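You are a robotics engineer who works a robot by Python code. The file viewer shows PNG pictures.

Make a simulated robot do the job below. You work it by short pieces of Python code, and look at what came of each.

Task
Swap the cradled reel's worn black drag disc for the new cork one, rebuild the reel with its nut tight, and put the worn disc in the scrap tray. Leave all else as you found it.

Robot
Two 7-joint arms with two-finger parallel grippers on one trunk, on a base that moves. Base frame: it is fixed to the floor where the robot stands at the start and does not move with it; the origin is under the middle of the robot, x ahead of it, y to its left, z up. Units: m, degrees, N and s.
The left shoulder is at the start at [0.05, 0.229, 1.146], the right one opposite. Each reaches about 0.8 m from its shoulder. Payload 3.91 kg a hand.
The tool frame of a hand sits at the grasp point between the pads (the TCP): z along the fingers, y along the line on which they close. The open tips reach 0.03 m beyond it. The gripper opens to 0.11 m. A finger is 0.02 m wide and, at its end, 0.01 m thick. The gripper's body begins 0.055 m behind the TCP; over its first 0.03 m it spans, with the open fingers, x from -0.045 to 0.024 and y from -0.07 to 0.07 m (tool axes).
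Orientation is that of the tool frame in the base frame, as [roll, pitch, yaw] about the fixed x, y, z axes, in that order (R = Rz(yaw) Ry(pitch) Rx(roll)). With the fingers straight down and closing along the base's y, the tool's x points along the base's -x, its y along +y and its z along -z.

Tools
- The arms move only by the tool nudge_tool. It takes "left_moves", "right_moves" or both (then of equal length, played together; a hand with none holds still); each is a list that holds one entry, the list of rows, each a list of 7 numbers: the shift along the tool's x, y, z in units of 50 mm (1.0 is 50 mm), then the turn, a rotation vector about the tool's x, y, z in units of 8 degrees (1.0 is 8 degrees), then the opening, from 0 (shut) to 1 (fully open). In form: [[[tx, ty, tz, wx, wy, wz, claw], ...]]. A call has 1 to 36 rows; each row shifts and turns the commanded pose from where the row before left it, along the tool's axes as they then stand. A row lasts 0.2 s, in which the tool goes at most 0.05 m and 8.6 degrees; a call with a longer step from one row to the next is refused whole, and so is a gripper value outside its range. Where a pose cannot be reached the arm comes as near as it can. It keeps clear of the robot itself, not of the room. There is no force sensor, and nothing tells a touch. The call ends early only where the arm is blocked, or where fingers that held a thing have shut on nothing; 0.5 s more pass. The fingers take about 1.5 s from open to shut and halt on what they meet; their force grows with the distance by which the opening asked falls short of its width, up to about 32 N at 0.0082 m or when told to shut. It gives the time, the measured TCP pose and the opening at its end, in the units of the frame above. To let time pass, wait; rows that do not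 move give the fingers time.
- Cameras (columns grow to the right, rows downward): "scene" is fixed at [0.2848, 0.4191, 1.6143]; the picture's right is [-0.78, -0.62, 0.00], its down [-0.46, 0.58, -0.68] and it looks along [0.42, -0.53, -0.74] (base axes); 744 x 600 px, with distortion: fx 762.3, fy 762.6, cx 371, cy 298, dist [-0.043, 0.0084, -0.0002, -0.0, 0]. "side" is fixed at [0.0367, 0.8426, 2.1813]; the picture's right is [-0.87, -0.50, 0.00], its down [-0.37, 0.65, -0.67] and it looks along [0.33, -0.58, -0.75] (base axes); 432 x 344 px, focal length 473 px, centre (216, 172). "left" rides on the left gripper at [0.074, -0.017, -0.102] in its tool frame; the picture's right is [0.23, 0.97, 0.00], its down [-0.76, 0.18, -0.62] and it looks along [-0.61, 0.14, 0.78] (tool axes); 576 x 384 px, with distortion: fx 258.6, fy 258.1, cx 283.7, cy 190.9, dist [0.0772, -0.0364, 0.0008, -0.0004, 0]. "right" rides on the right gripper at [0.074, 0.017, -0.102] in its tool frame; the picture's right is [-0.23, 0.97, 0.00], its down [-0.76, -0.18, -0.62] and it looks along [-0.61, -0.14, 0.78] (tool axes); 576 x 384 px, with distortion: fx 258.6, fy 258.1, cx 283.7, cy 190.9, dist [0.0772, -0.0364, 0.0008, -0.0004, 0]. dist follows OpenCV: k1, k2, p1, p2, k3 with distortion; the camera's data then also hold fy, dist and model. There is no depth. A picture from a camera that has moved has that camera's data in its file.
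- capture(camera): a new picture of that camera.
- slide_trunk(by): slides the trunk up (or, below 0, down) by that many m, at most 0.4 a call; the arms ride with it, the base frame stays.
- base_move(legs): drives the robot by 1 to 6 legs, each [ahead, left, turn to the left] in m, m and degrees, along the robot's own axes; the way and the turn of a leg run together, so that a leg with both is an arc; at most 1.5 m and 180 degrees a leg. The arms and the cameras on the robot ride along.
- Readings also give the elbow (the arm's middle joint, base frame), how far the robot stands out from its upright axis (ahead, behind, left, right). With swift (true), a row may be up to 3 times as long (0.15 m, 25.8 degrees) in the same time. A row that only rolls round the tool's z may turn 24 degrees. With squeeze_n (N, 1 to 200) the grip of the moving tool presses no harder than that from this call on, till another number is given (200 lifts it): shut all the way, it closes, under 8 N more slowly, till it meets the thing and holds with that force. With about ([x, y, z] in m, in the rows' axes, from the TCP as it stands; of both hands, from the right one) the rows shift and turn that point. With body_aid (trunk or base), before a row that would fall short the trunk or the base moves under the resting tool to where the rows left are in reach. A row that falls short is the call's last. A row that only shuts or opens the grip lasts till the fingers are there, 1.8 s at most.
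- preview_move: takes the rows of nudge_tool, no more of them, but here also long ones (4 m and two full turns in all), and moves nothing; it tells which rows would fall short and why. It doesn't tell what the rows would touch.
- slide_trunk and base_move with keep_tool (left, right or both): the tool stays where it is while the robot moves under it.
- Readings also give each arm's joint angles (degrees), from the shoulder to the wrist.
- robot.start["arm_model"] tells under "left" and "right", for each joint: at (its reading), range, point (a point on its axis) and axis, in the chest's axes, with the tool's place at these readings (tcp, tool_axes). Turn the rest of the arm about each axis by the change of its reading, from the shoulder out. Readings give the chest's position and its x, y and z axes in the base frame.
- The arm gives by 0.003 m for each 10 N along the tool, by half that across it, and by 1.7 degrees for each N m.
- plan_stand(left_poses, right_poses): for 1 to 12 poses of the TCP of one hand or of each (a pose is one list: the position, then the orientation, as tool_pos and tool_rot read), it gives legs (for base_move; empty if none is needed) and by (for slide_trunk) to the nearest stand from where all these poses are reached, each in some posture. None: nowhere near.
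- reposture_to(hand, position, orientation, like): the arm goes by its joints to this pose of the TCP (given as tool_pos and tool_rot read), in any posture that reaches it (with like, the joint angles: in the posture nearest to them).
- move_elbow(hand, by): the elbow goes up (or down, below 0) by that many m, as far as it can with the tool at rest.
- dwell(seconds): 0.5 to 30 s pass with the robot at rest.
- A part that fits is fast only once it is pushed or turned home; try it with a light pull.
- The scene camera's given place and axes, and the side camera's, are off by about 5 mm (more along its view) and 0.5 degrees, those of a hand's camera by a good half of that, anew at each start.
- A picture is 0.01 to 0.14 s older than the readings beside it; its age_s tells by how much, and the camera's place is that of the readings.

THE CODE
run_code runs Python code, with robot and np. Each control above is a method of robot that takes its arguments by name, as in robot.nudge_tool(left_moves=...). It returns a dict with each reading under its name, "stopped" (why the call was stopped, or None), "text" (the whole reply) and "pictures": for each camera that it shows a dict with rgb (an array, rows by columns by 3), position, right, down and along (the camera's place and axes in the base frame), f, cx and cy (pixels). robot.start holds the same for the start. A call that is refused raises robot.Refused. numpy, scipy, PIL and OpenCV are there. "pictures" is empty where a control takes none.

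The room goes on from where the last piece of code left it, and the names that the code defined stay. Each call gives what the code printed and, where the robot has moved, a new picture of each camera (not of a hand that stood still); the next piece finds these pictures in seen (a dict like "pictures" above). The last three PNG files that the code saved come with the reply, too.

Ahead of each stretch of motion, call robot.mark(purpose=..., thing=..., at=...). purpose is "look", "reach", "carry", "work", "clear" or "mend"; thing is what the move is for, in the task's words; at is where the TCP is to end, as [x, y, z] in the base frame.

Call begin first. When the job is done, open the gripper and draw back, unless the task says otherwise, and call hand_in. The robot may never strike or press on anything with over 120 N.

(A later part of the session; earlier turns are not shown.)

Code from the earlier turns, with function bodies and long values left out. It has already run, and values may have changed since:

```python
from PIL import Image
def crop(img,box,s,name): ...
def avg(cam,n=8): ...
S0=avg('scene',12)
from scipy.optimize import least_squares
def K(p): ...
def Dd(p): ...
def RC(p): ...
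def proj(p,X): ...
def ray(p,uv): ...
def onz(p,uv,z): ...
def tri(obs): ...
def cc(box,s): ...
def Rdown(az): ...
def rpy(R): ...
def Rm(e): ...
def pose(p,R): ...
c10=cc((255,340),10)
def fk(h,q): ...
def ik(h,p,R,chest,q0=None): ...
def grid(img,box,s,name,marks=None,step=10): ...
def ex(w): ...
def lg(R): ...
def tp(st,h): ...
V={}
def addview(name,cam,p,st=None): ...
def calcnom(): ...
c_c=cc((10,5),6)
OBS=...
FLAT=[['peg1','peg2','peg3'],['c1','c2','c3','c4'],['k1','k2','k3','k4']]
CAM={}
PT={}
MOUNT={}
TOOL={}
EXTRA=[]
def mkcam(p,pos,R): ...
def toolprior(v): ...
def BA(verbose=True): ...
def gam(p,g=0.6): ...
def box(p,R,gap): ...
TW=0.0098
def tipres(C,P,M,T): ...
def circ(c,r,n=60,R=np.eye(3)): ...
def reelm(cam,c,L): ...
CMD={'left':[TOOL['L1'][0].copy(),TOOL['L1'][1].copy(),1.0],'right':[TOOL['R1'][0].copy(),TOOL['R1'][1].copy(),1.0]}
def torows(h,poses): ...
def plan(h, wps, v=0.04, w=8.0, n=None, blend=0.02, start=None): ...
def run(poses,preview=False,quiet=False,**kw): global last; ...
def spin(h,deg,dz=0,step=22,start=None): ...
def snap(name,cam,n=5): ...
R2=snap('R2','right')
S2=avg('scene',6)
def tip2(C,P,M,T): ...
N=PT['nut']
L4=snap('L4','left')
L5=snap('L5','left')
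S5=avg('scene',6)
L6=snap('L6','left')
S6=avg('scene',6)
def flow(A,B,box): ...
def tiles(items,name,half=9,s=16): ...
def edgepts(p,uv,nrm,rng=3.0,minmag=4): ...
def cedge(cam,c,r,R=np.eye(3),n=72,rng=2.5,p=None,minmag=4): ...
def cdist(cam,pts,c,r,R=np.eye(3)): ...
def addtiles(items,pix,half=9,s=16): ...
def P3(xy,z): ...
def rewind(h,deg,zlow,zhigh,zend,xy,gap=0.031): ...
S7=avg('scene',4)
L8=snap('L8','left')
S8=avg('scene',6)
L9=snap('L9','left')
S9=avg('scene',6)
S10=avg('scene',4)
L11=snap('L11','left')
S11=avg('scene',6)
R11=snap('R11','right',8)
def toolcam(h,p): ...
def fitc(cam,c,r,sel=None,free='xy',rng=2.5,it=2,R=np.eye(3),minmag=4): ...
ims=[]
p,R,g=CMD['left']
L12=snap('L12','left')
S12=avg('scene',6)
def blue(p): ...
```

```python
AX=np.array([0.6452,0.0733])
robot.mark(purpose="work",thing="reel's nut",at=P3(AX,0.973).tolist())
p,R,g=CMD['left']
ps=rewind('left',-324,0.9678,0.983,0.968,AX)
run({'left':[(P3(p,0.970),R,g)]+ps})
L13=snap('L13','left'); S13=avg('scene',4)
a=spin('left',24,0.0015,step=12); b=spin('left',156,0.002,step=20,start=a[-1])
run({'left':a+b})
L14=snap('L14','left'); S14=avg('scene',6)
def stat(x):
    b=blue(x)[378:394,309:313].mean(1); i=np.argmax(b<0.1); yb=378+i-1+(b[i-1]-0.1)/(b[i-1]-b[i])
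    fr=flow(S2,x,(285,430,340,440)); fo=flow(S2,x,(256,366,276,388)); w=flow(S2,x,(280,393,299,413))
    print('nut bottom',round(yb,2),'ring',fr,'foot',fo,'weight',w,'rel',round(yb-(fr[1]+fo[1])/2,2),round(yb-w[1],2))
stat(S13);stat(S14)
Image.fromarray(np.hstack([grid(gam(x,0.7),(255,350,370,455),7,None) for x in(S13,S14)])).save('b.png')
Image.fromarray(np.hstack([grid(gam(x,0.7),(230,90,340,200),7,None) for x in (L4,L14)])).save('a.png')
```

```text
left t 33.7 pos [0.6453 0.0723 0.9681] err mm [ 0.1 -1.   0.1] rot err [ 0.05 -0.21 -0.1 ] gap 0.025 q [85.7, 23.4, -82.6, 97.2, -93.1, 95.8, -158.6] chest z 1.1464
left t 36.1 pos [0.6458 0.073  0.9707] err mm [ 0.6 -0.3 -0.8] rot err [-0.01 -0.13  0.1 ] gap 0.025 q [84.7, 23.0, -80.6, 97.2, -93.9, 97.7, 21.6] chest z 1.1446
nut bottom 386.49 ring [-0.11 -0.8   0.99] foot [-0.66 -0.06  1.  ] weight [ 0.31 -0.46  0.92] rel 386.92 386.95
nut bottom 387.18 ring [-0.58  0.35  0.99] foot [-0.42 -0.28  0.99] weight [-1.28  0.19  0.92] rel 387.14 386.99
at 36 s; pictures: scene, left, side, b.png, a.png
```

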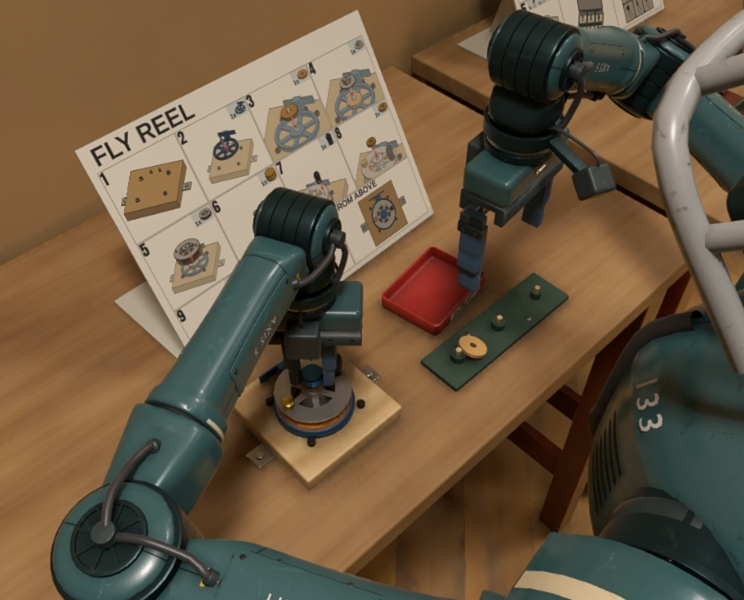

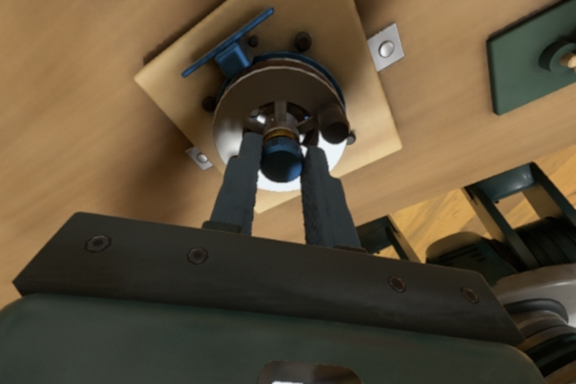

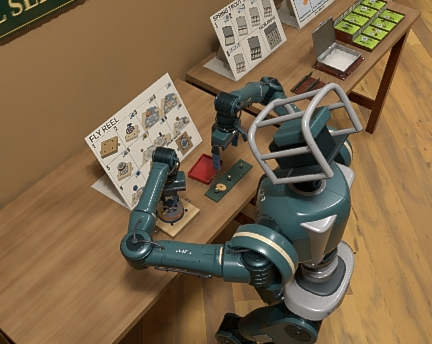

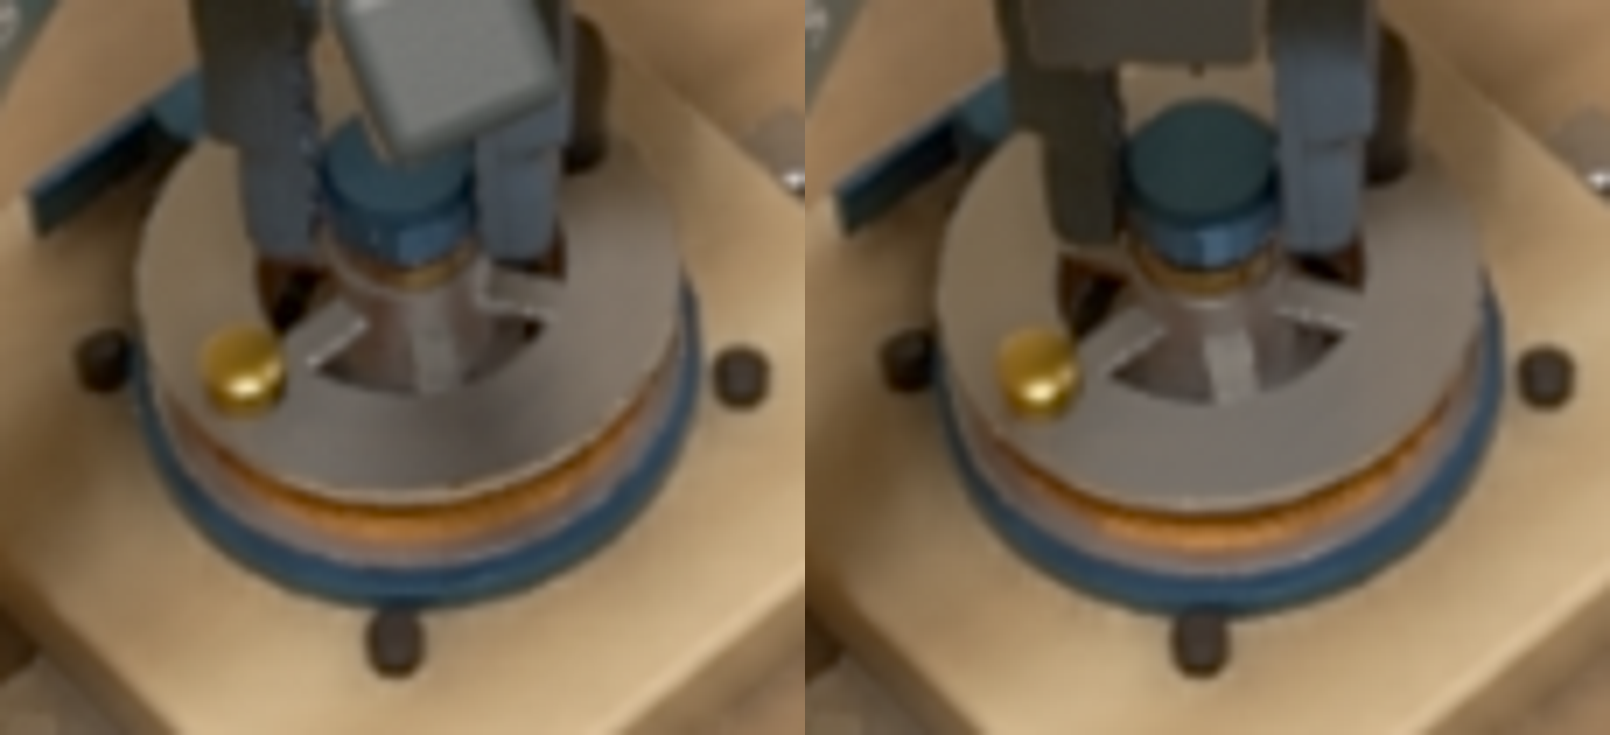

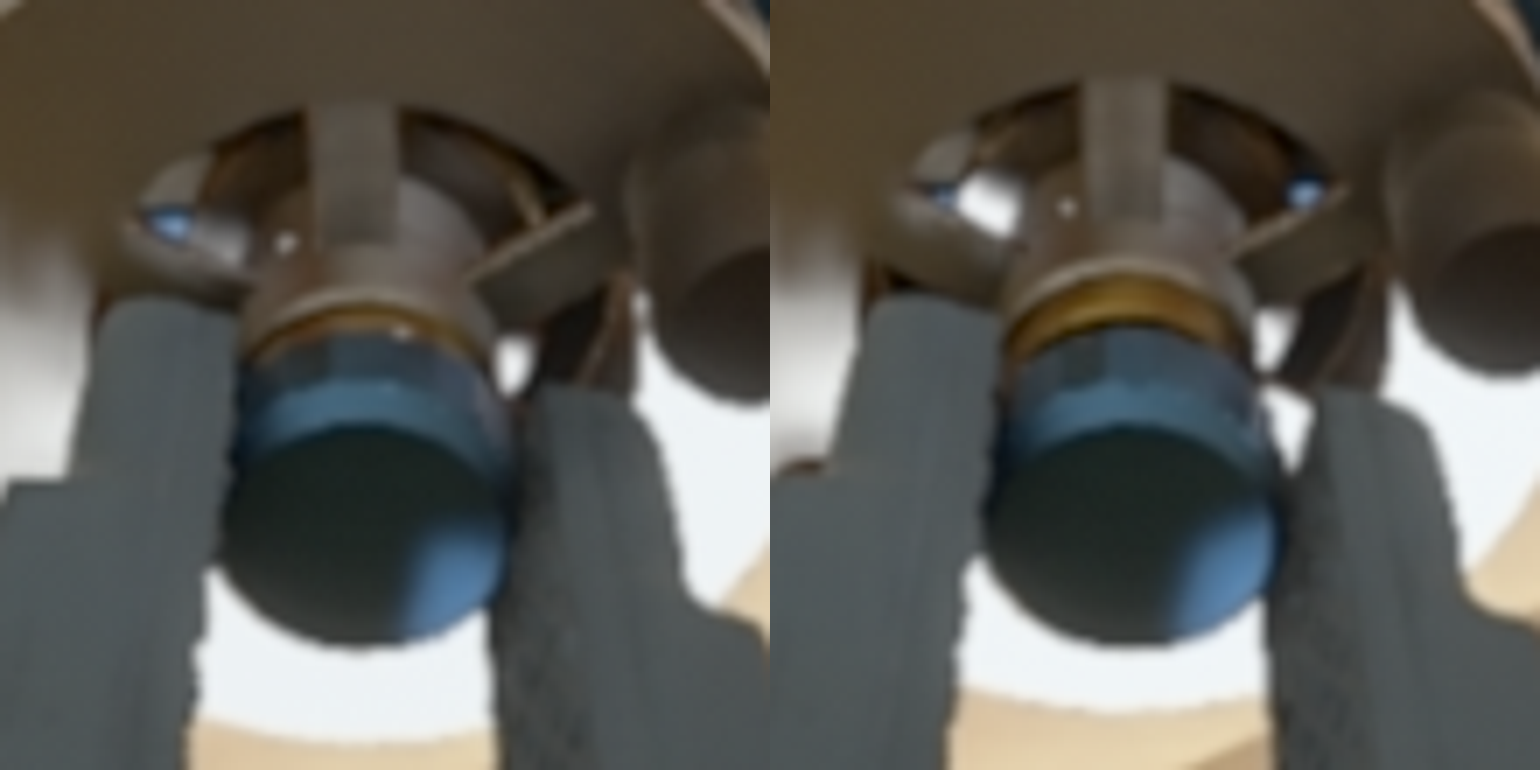

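```python
robot.mark(purpose="work",thing="reel's nut",at=P3(AX,0.975).tolist())
run({'left':spin('left',144,0.0035,step=21)})
L15=snap('L15','left'); S15=avg('scene',6)
stat(S15)
for n,x in dict(L15=L15).items():
    print(n,'nut',flow(L5,x,(266,140,298,186)),'weight',flow(L5,x,(290,78,322,110)),'foot',flow(L5,x,(345,150,366,176)),'knob',flow(L5,x,(258,196,278,220)),'spokes',flow(L5,x,(252,102,322,130)))
Image.fromarray(np.hstack([grid(gam(x,0.7),(255,350,370,455),7,None) for x in(S2,S15)])).save('b.png')
Image.fromarray(np.hstack([grid(gam(x,0.7),(230,90,340,200),7,None) for x in (L11,L15)])).save('a.png')
```

```text
left t 38.0 pos [0.6455 0.073  0.9757] err mm [ 0.3 -0.3  0.7] rot err [ 0.25 -0.2   0.3 ] gap 0.025 q [82.0, 22.4, -76.6, 97.2, -96.2, 100.9, 165.6] chest z 1.1446
nut bottom 383.77 ring [-0.22  0.24  1.  ] foot [-0.07  0.    0.99] weight [-0.75  0.02  0.97] rel 383.65 383.75
L15 nut [-0.95  0.08  0.9 ] weight [ 0.73 -6.13  0.98] foot [-3.79 -6.5   0.95] knob [ -1.31 -10.84   0.99] spokes [ 0.95 -7.27  0.95]
at 38 s; pictures: scene, left, side, b.png, a.png
```

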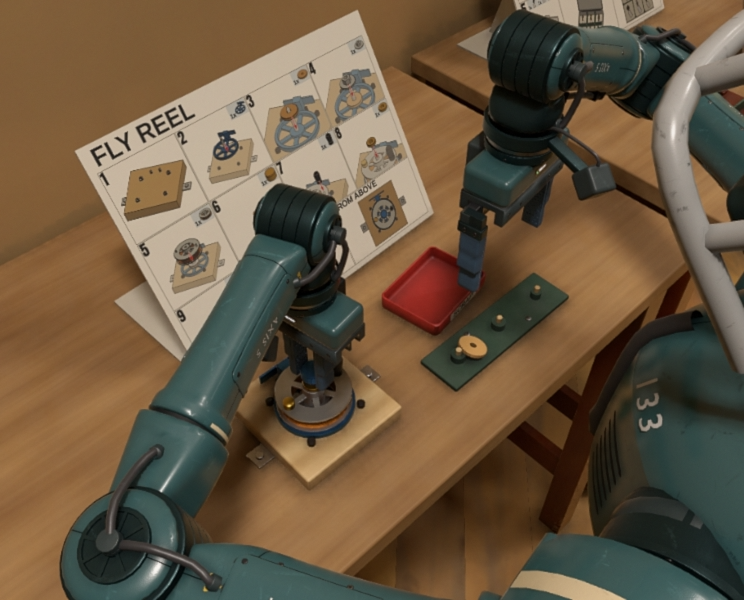

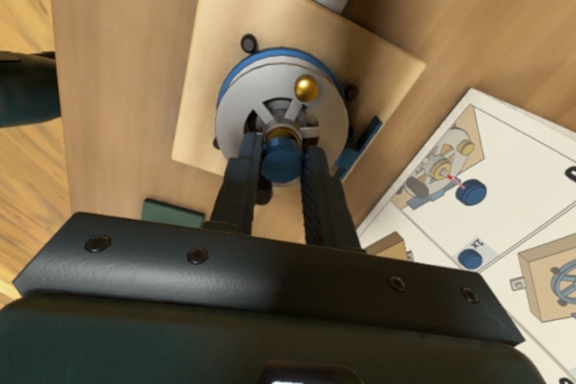

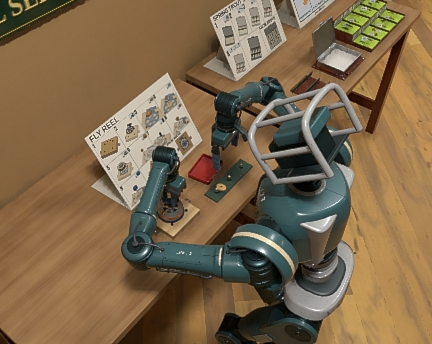

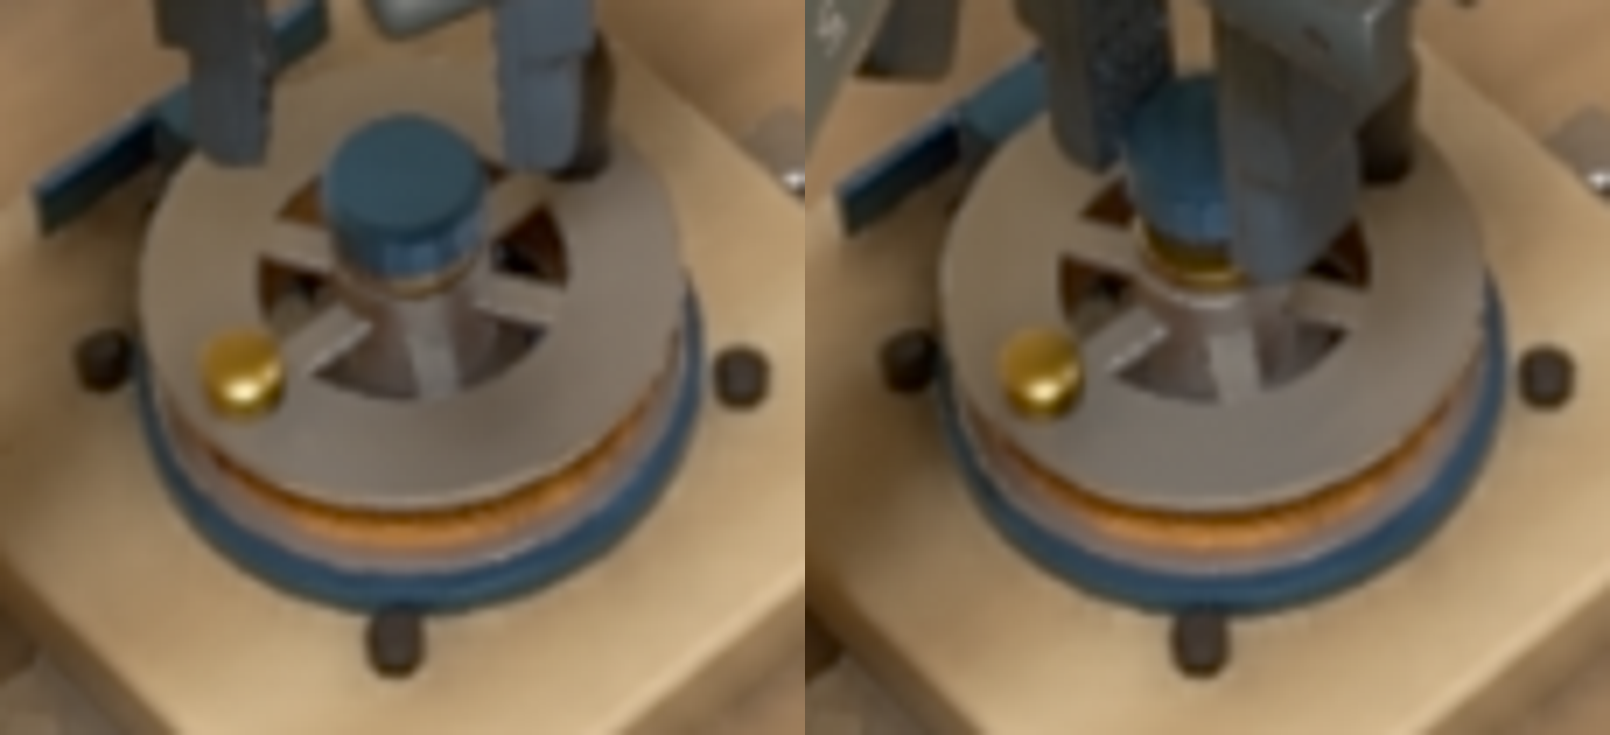

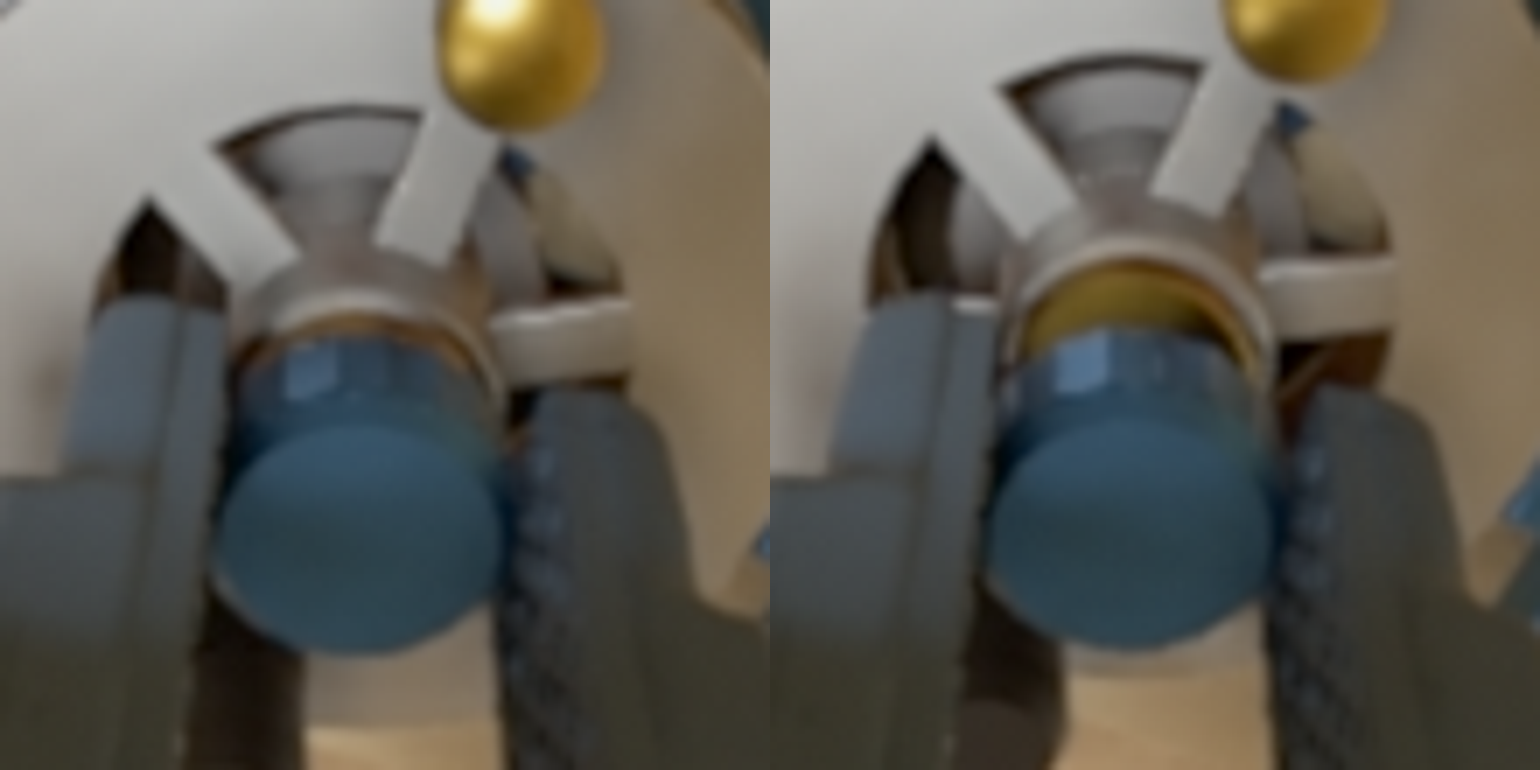

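```python
NUTPOSE=[CMD['left'][0].copy(),CMD['left'][1].copy()]
pl=plan('left',[(P3(AX,1.01),None,None),((0.62,0.31,1.03),None,None)],v=0.04)
RR=ex(np.radians([-0.2,0.1,0]))
pr=plan('right',[((0.60,-0.01,1.05),RR@Rdown(115),0.05),((0.643,0.068,1.01),RR@Rdown(86),0.034),((0.6457,0.0725,0.985),RR@Rdown(84),0.033)],v=0.04,w=8.3)
print(len(pl),len(pr))
run({'left':pl,'right':pr},preview=True)
robot.mark(purpose="reach",thing="brass washer",at=[0.6457,0.0725,0.985])
run({'left':pl,'right':pr})
R16=snap('R16','right',6); S16=avg('scene',6)
Lm=[(0.933,0.011),(0.9195,0.043),(0.8899,0.045)]
grid(gam(R16,0.7),(200,30,380,200),7,'a.png',reelm(CAM['R16'],N,Lm))
grid(gam(S16,0.7),(255,330,375,455),9,'b.png',reelm(CAM['S0'],N,Lm)+[proj(CAM['S0'],box(*TOOL['R16'],.034))])
```

```text
8 13
every row is in reach
left t 41.0 pos [0.6206 0.3089 1.0288] err mm [ 0.6 -1.1 -1.2] rot err [ 0.26 -0.3   0.2 ] gap 0.025 q [87.3, 62.0, -73.2, 110.2, -86.2, 103.7, 140.6] chest z 1.1471
right t 41.0 pos [0.6469 0.0719 0.9846] err mm [ 1.2 -0.6 -0.4] rot err [ 0.22  0.1  -0.1 ] gap 0.0336 q [96.1, 5.0, -92.8, 81.6, -83.5, 88.6, -7.5] chest z 1.1471
at 41 s; pictures: scene, right, left, side, a.png, b.png
```

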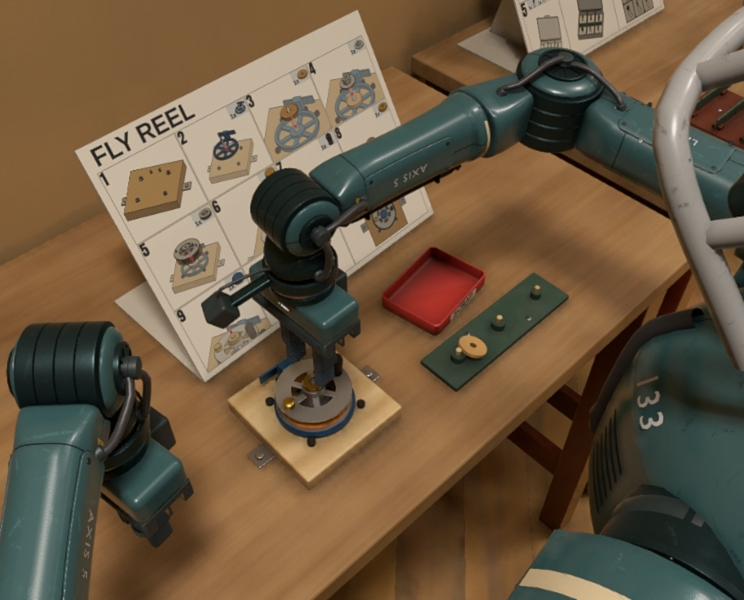

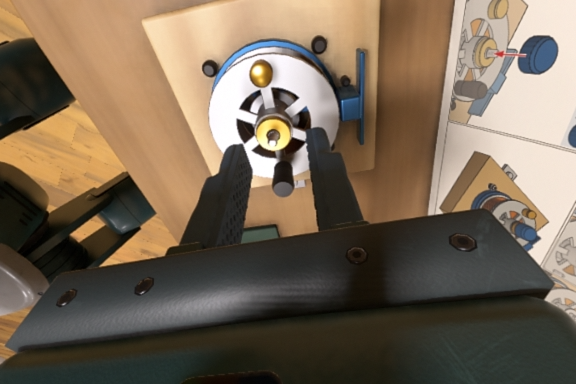

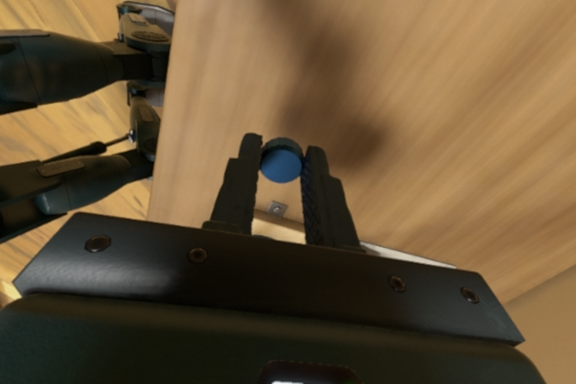

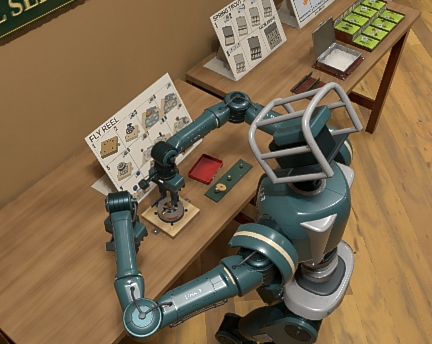

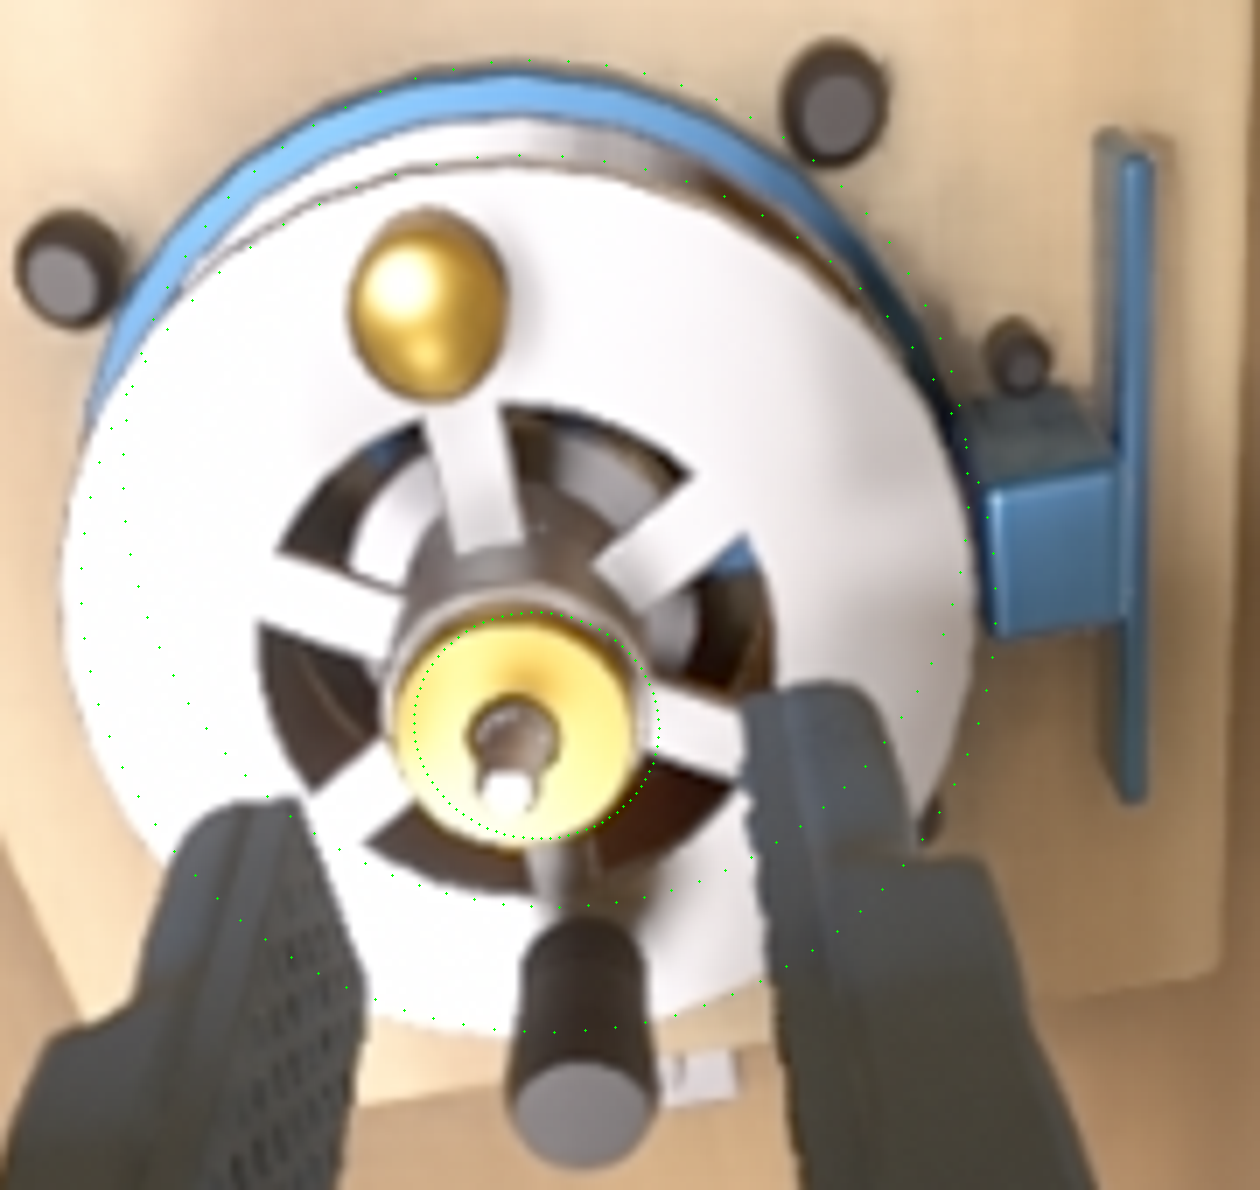

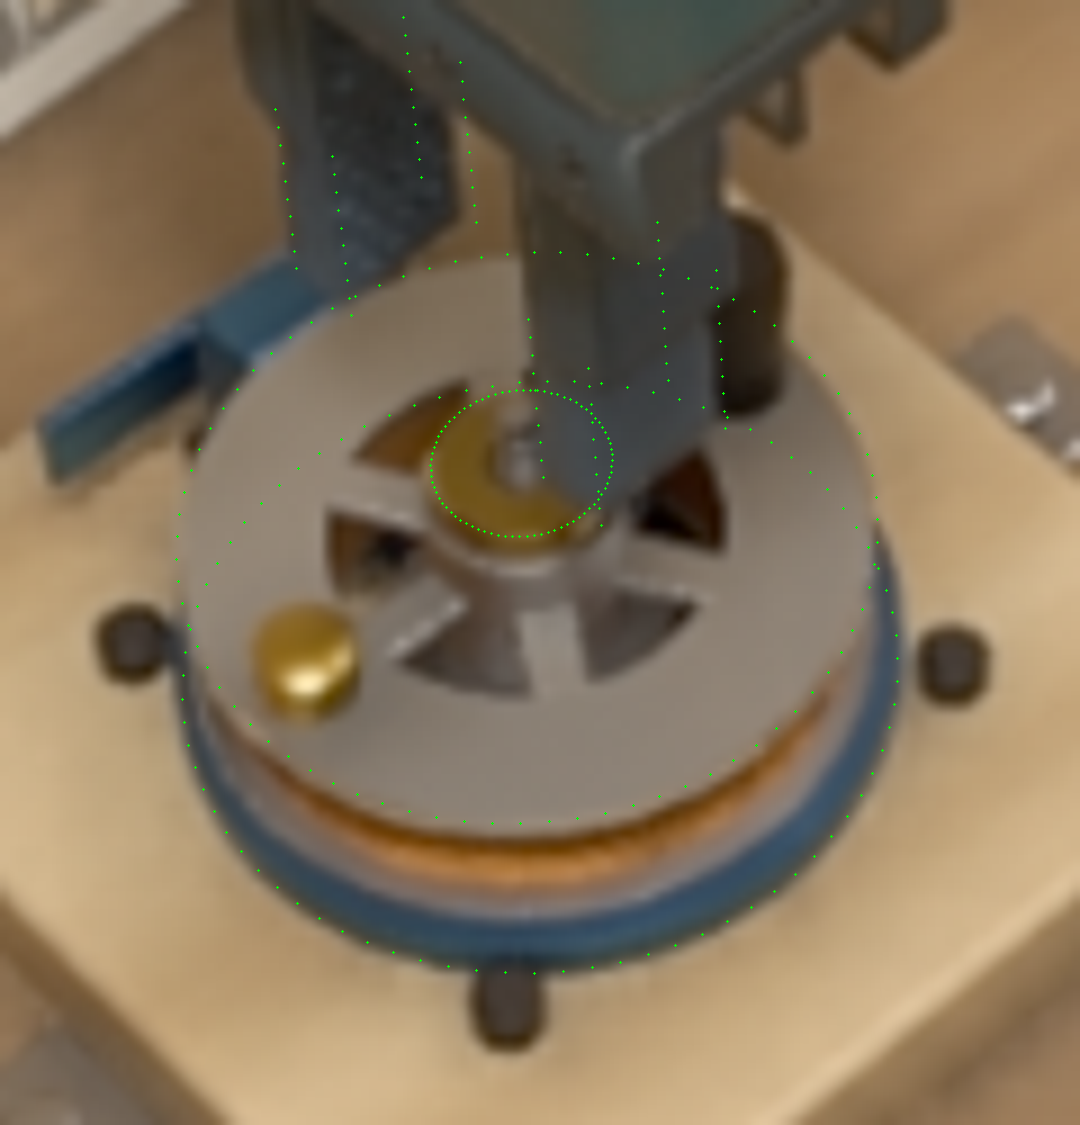

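```python
TB=[]
items=[('R16','k2'),('R16','k4'),('R16','c2'),('L15','k3'),('L15','k1'),('L15','c1'),('L14','k3'),('L14','k1'),('L14','c1'),('L14','c2')]
tiles(items,'a.png')
grid(R16['f32'],(222,105,332,185),14,'b.png',[proj(CAM['R16'],TOOL['R16'][0]+np.array([[x,y,0.03] for x in(TW,-TW) for y in(-.0173,.0173)])@TOOL['R16'][1].T)])
grid(gam(S16,0.7),(280,345,345,405),18,'c.png')
print(TOOL['R16'][0])
```

```text
[0.6471 0.0718 0.9845]
at 41 s; pictures: a.png, b.png, c.png
```

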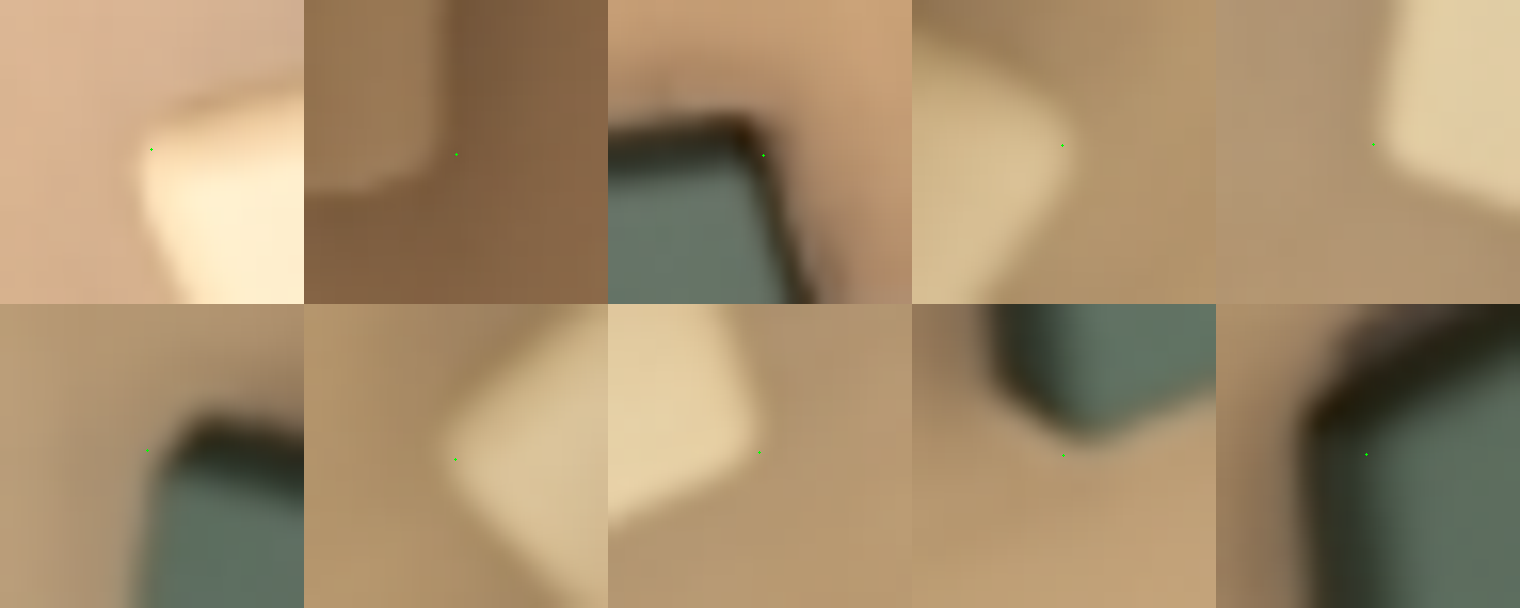

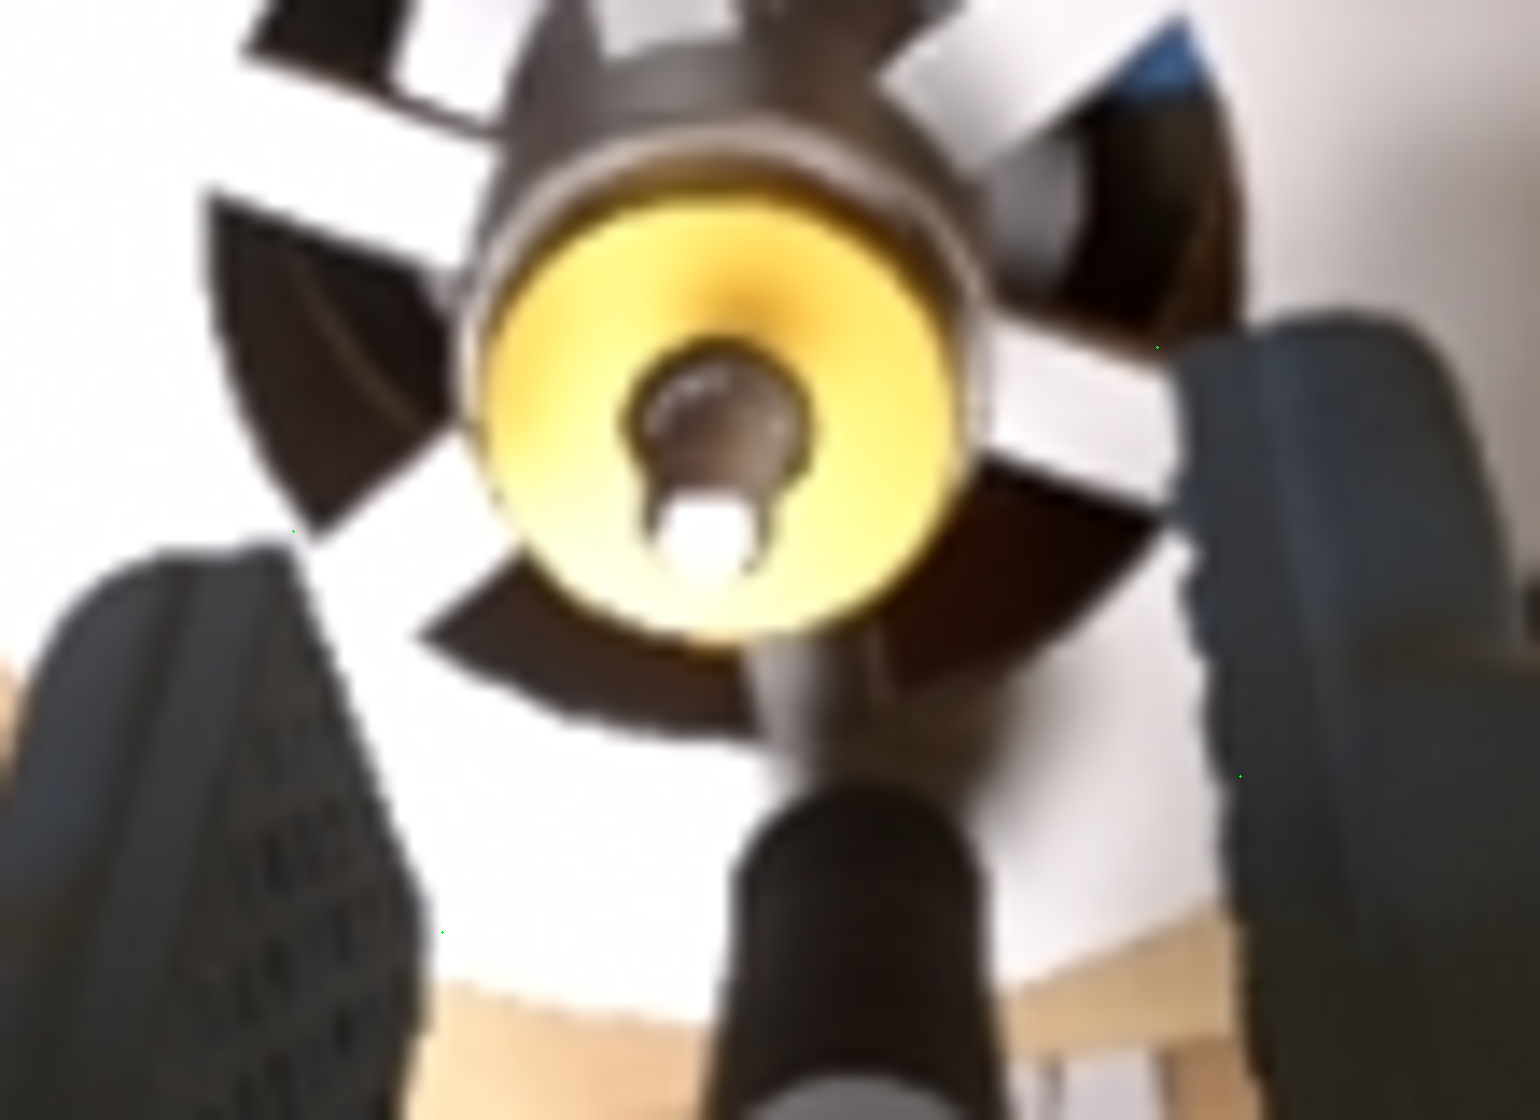

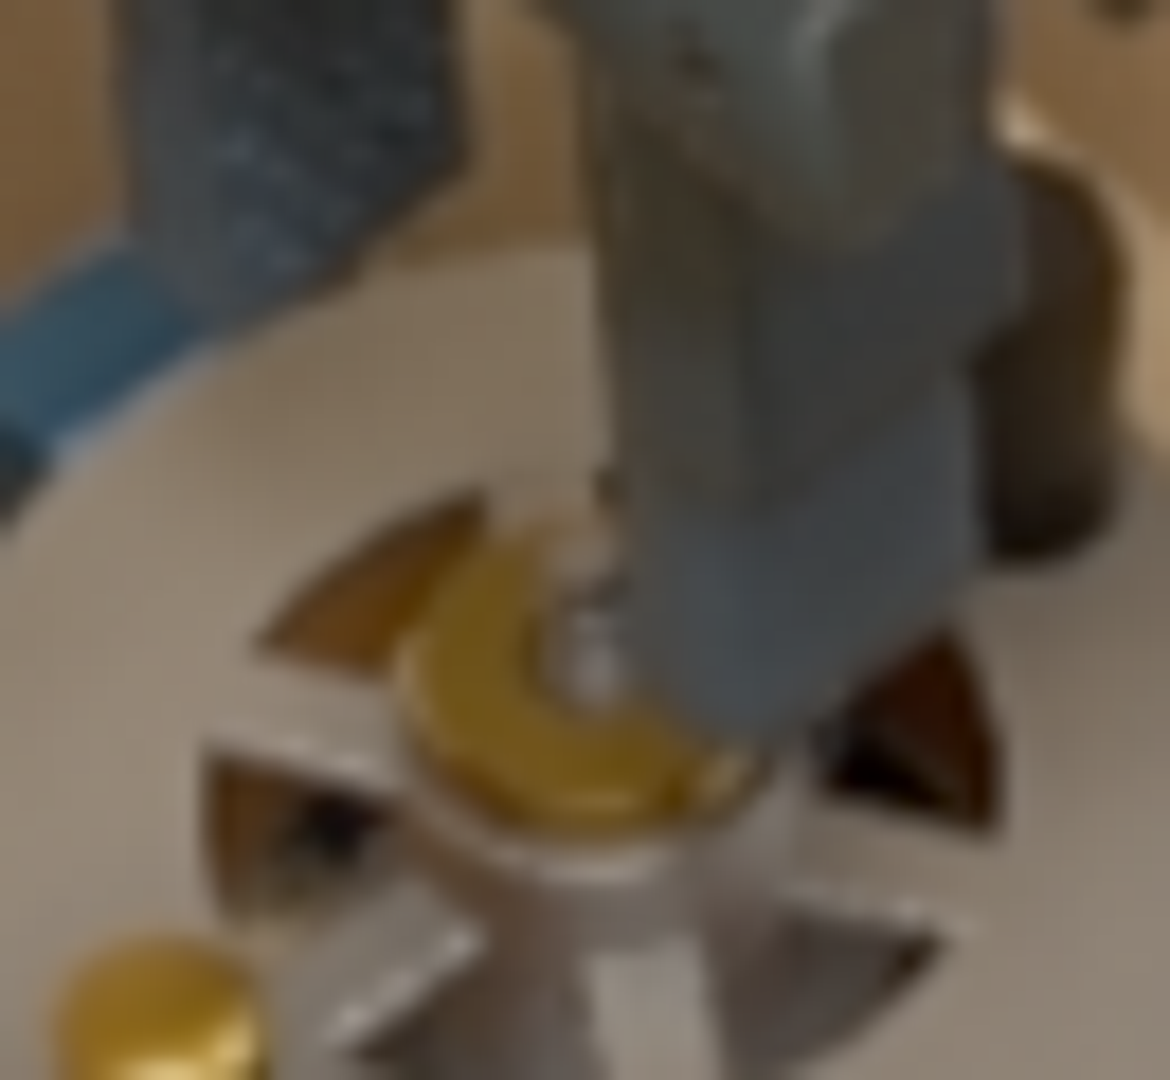

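```python
addtiles(items,[(133,158),(442,174),(748,160),(1078,140),(1380,164),(160,464),(440,452),(768,452),(1084,444),(1376,446)])
cR=cc((390,80),10); cL2=cc((200,30),8); c14=cc((222,105),14); c18=cc((280,345),18); c16=cc((200,30),7)
OBS['w1']={'R1':cR(748,455),'L2':cL2(678,463),'S0':c10(602,669),'L1':c_c(1212,832)}
OBS['w2']={'R1':cR(786,572),'L2':cL2(880,578),'S0':c10(436,636)}
del OBS['w1']['L1']
OBS['nut']['R1']=cR(668,738)
OBS['v1']={'R16':c16(273,551),'S0':cc((255,330),9)(534,694)}
OBS['v2']={'R16':c16(427,417),'S0':cc((255,330),9)(392,663)}
FLAT.append(['w1','w2','v1','v2'])
TW=0.0094
TX=np.array([[x,y,0.03] for y in(-.0555,.0555) for x in(TW,-TW)])
def tip3(C,P,M,T):
    p,R=T['R16']; X=p+np.array([[TW,-.0175,.03],[-TW,-.0175,.03],[TW,.0175,.03],[-TW,.0175,.03]])@R.T
    return np.r_[((proj(C['R16'],X[:3])-[c14(290,541),c14(435,920),c14(1166,348)])/0.5).ravel(),((proj(C['S0'],X[3])-c18(475,172))/0.6).ravel()]
EXTRA[:]=[tipres,tip2,tip3]
BA(); print(tip3(CAM,PT,MOUNT,TOOL)); print(TOOL['R16'][0],CMD['right'][0],np.degrees(lg(TOOL['R16'][1]@Rdown(84).T)))
cam=CAM['R16']; zs=PT['w1'][2]
sp,e1,r1=fitc(cam,[0.6445,0.0723,zs],0.043,free='xyr',sel=lambda a,e:(e[:,1]>95)&~((e[:,1]>130)&(e[:,0]>305))&~((e[:,1]>145)&(e[:,0]<255)),rng=3); print('spool',sp,r1)
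si,e2,r1=fitc(cam,sp[:3],0.025,free='xyr',rng=3); print('inner',si,r1)
wa,e3,r1=fitc(cam,[sp[0],sp[1],0.933],0.0108,free='xyr',rng=1.8); print('washer',wa,r1)
grid(R16['f32'],(222,85,332,175),14,'b.png',[e1,e2,e3,(proj(cam,circ([si[0],si[1],0.929],0.012)),(255,0,0)),(proj(cam,circ([si[0],si[1],zs],0.012)),(0,0,255))])
```

```text
cost 61.77096283669212 198
scene [-0.0019  0.0063  0.0062  0.0037 -0.0035 -0.0048] [0.0014 0.0015 0.0012 0.0018 0.0016 0.0013]
side [ 0.0026 -0.0003  0.0079  0.0002  0.005  -0.0009] [0.0047 0.0045 0.005  0.0027 0.0028 0.0033]
left [0.0016 0.0001 0.0006 0.0019 0.0044 0.0012] [0.0003 0.0003 0.0003 0.0015 0.0012 0.0012]
right [-0.0025  0.0031  0.0036 -0.0008  0.0015 -0.0019] [0.0003 0.0003 0.0003 0.0017 0.0015 0.0014]
peg1 [ 0.5615 -0.0919  0.8945] [0.0003 0.0004 0.0005] {}
peg2 [ 0.5511 -0.1662  0.8945] [0.0004 0.0004 0.0005] {}
peg3 [ 0.5407 -0.2403  0.8945] [0.0005 0.0006 0.0005] {}
c1 [ 0.5375 -0.054   0.8762] [0.0003 0.0003 0.0005] {}
c2 [ 0.5951 -0.0616  0.8765] [0.0003 0.0003 0.0005] {}
c3 [ 0.5653 -0.2781  0.8764] [0.0006 0.0007 0.0005] {}
c4 [ 0.507  -0.2696  0.8764] [0.0006 0.0007 0.0005] {}
cork [ 0.5544 -0.1131  0.8883] [0.0003 0.0004 0.0005] {}
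k1 [0.5672 0.0138 0.8903] [0.0002 0.0002 0.0004] {}
k2 [0.586  0.1499 0.8903] [0.0003 0.0003 0.0005] {}
k3 [0.7269 0.1307 0.8902] [0.0003 0.0003 0.0005] {'L3': [0.3, -0.7]}
k4 [ 0.7087 -0.0061  0.8904] [0.0004 0.0004 0.0005] {}
nut [0.6451 0.0726 0.9471] [0.0004 0.0003 0.0006] {'L1': [-0.3, 0.7]}
w1 [0.6278 0.0902 0.9209] [0.0003 0.0003 0.0006] {}
w2 [0.645  0.0976 0.9208] [0.0003 0.0003 0.0006] {}
v1 [0.6279 0.0912 0.9209] [0.0003 0.0004 0.0006] {}
v2 [0.6454 0.0976 0.9208] [0.0003 0.0003 0.0006] {}
[ 0.0731 -0.502  -0.1684  0.43   -0.1875  0.5982  0.1711  0.4098]
[0.6477 0.0719 0.9843] [0.6457 0.0725 0.985 ] [ 0.0827  0.228  -0.1008]
spool [0.645  0.073  0.9209 0.0425] 0.0930016270374748
inner [0.6447 0.0731 0.9209 0.0246] 0.06954770727990503
washer [0.6444 0.0722 0.933  0.0108] 0.13751591637069233
at 41 s; pictures: b.png
```

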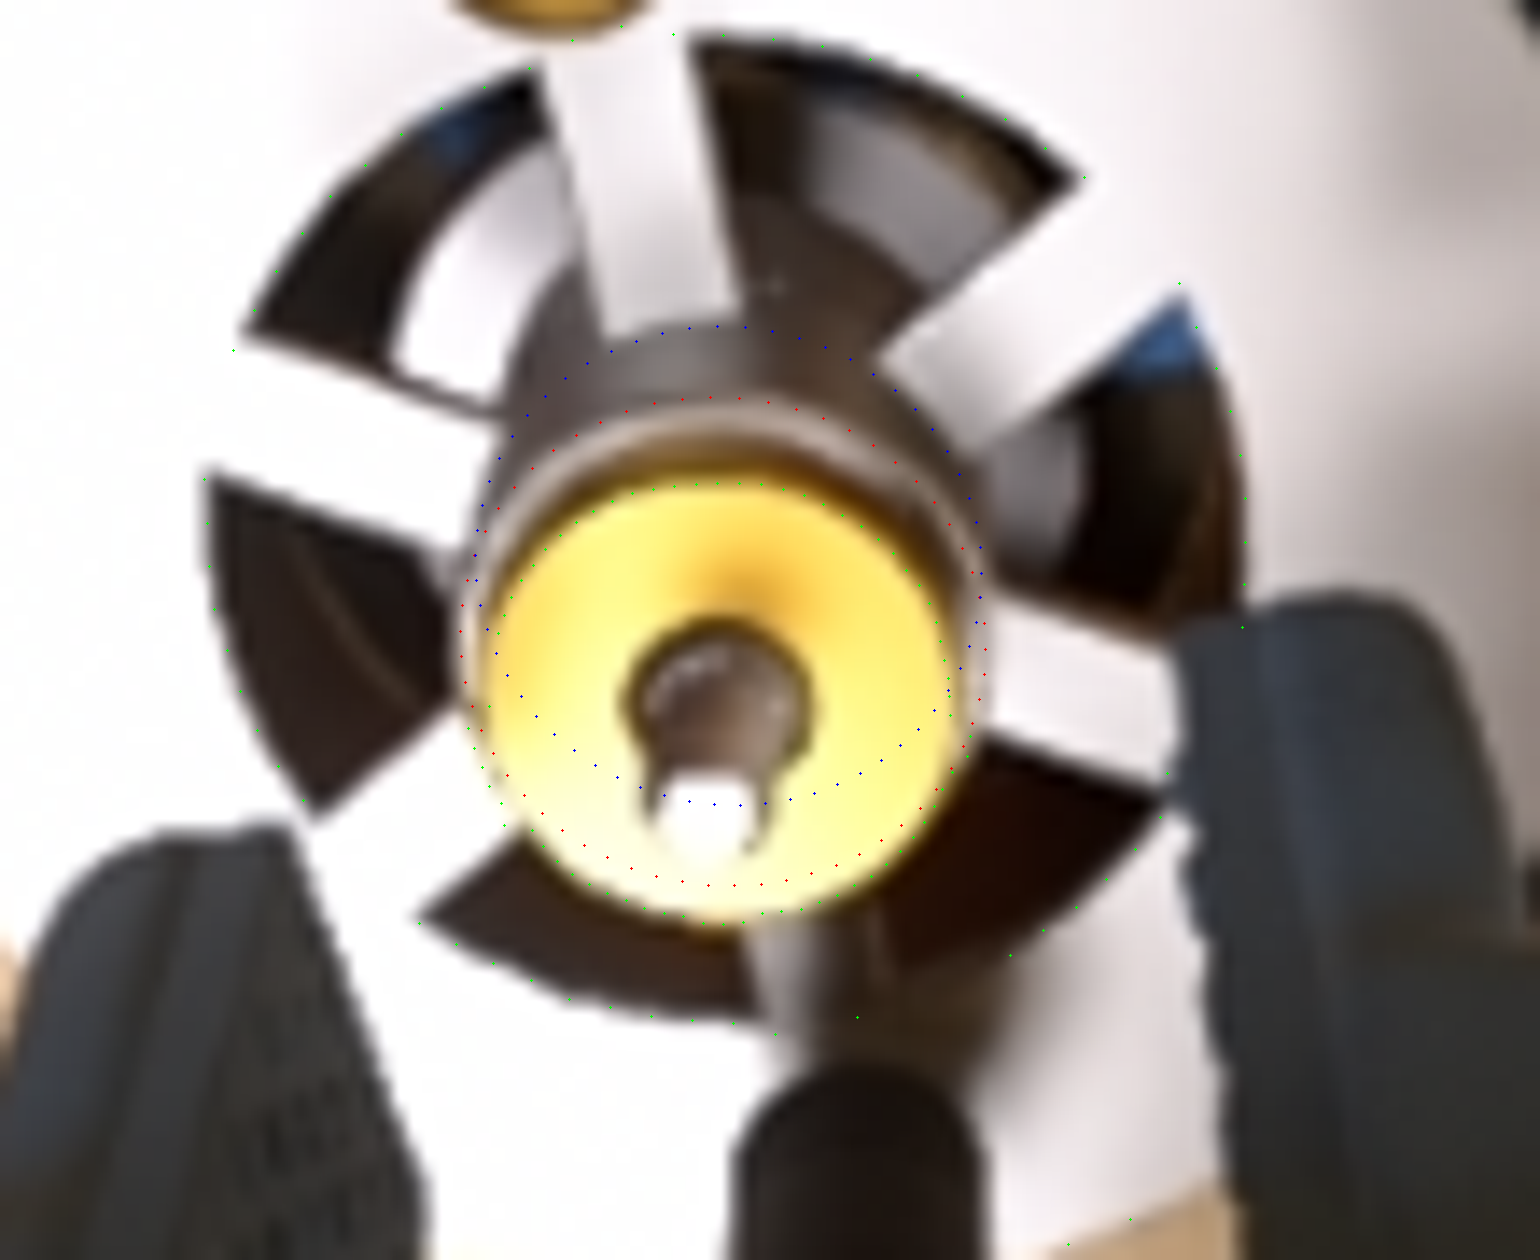

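```python
CMD['right'][0]=TOOL['R16'][0].copy()
RR=ex(np.radians([-0.28,-0.1,0]))
SP=np.array([0.6446,0.0730])
tgt=P3(SP,0.9612)
robot.mark(purpose="reach",thing="brass washer",at=tgt.tolist())
ps=plan('right',[(P3(SP,0.972),RR@Rdown(84),0.033),(tgt,None,None)],v=0.012,blend=0.004)
ps+=[ps[-1],(tgt,ps[-1][1],0.0)]
run({'right':ps},squeeze_n=14)
R17=snap('R17','right',6); S17=avg('scene',6)
cam=CAM['R17']
def spoolfit(cam,c,z=0.9209,rng=3):
    si,e2,r1=fitc(cam,[c[0],c[1],z],0.0425,free='xyz',sel=lambda a,e:(e[:,1]>105)&~((e[:,1]>125)&(e[:,0]>295)&(e[:,0]<340))&~((e[:,1]>140)&(e[:,0]<262)&(e[:,0]>212)),rng=rng)
    return si,e2,r1
sp,e1,r1=spoolfit(cam,SP); print(TOOL['R17'][0],'spool',sp,r1)
wa,e3,r1=fitc(cam,[sp[0],sp[1],0.9348],0.0108,free='xy',rng=2.5); print('washer',wa,r1)
grid(R17['f32'],(195,60,365,210),8,'b.png',[e1,e3])
grid(gam(S17,0.7),(280,355,345,415),16,'c.png')
```

```text
right t 42.8 pos [0.6434 0.0739 0.9626] err mm [-1.2  0.9  1.4] rot err [ 0.05 -0.18 -0.1 ] gap 0.0213 q [94.3, 4.8, -94.4, 82.8, -85.5, 86.7, -6.2] chest z 1.1471
[0.6429 0.0738 0.9628] spool [0.6439 0.0733 0.9212 0.0425] 0.150968399235546
washer [0.6427 0.0734 0.9348 0.0108] 0.2911382277625134
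at 43 s; pictures: scene, right, side, b.png, c.png
```

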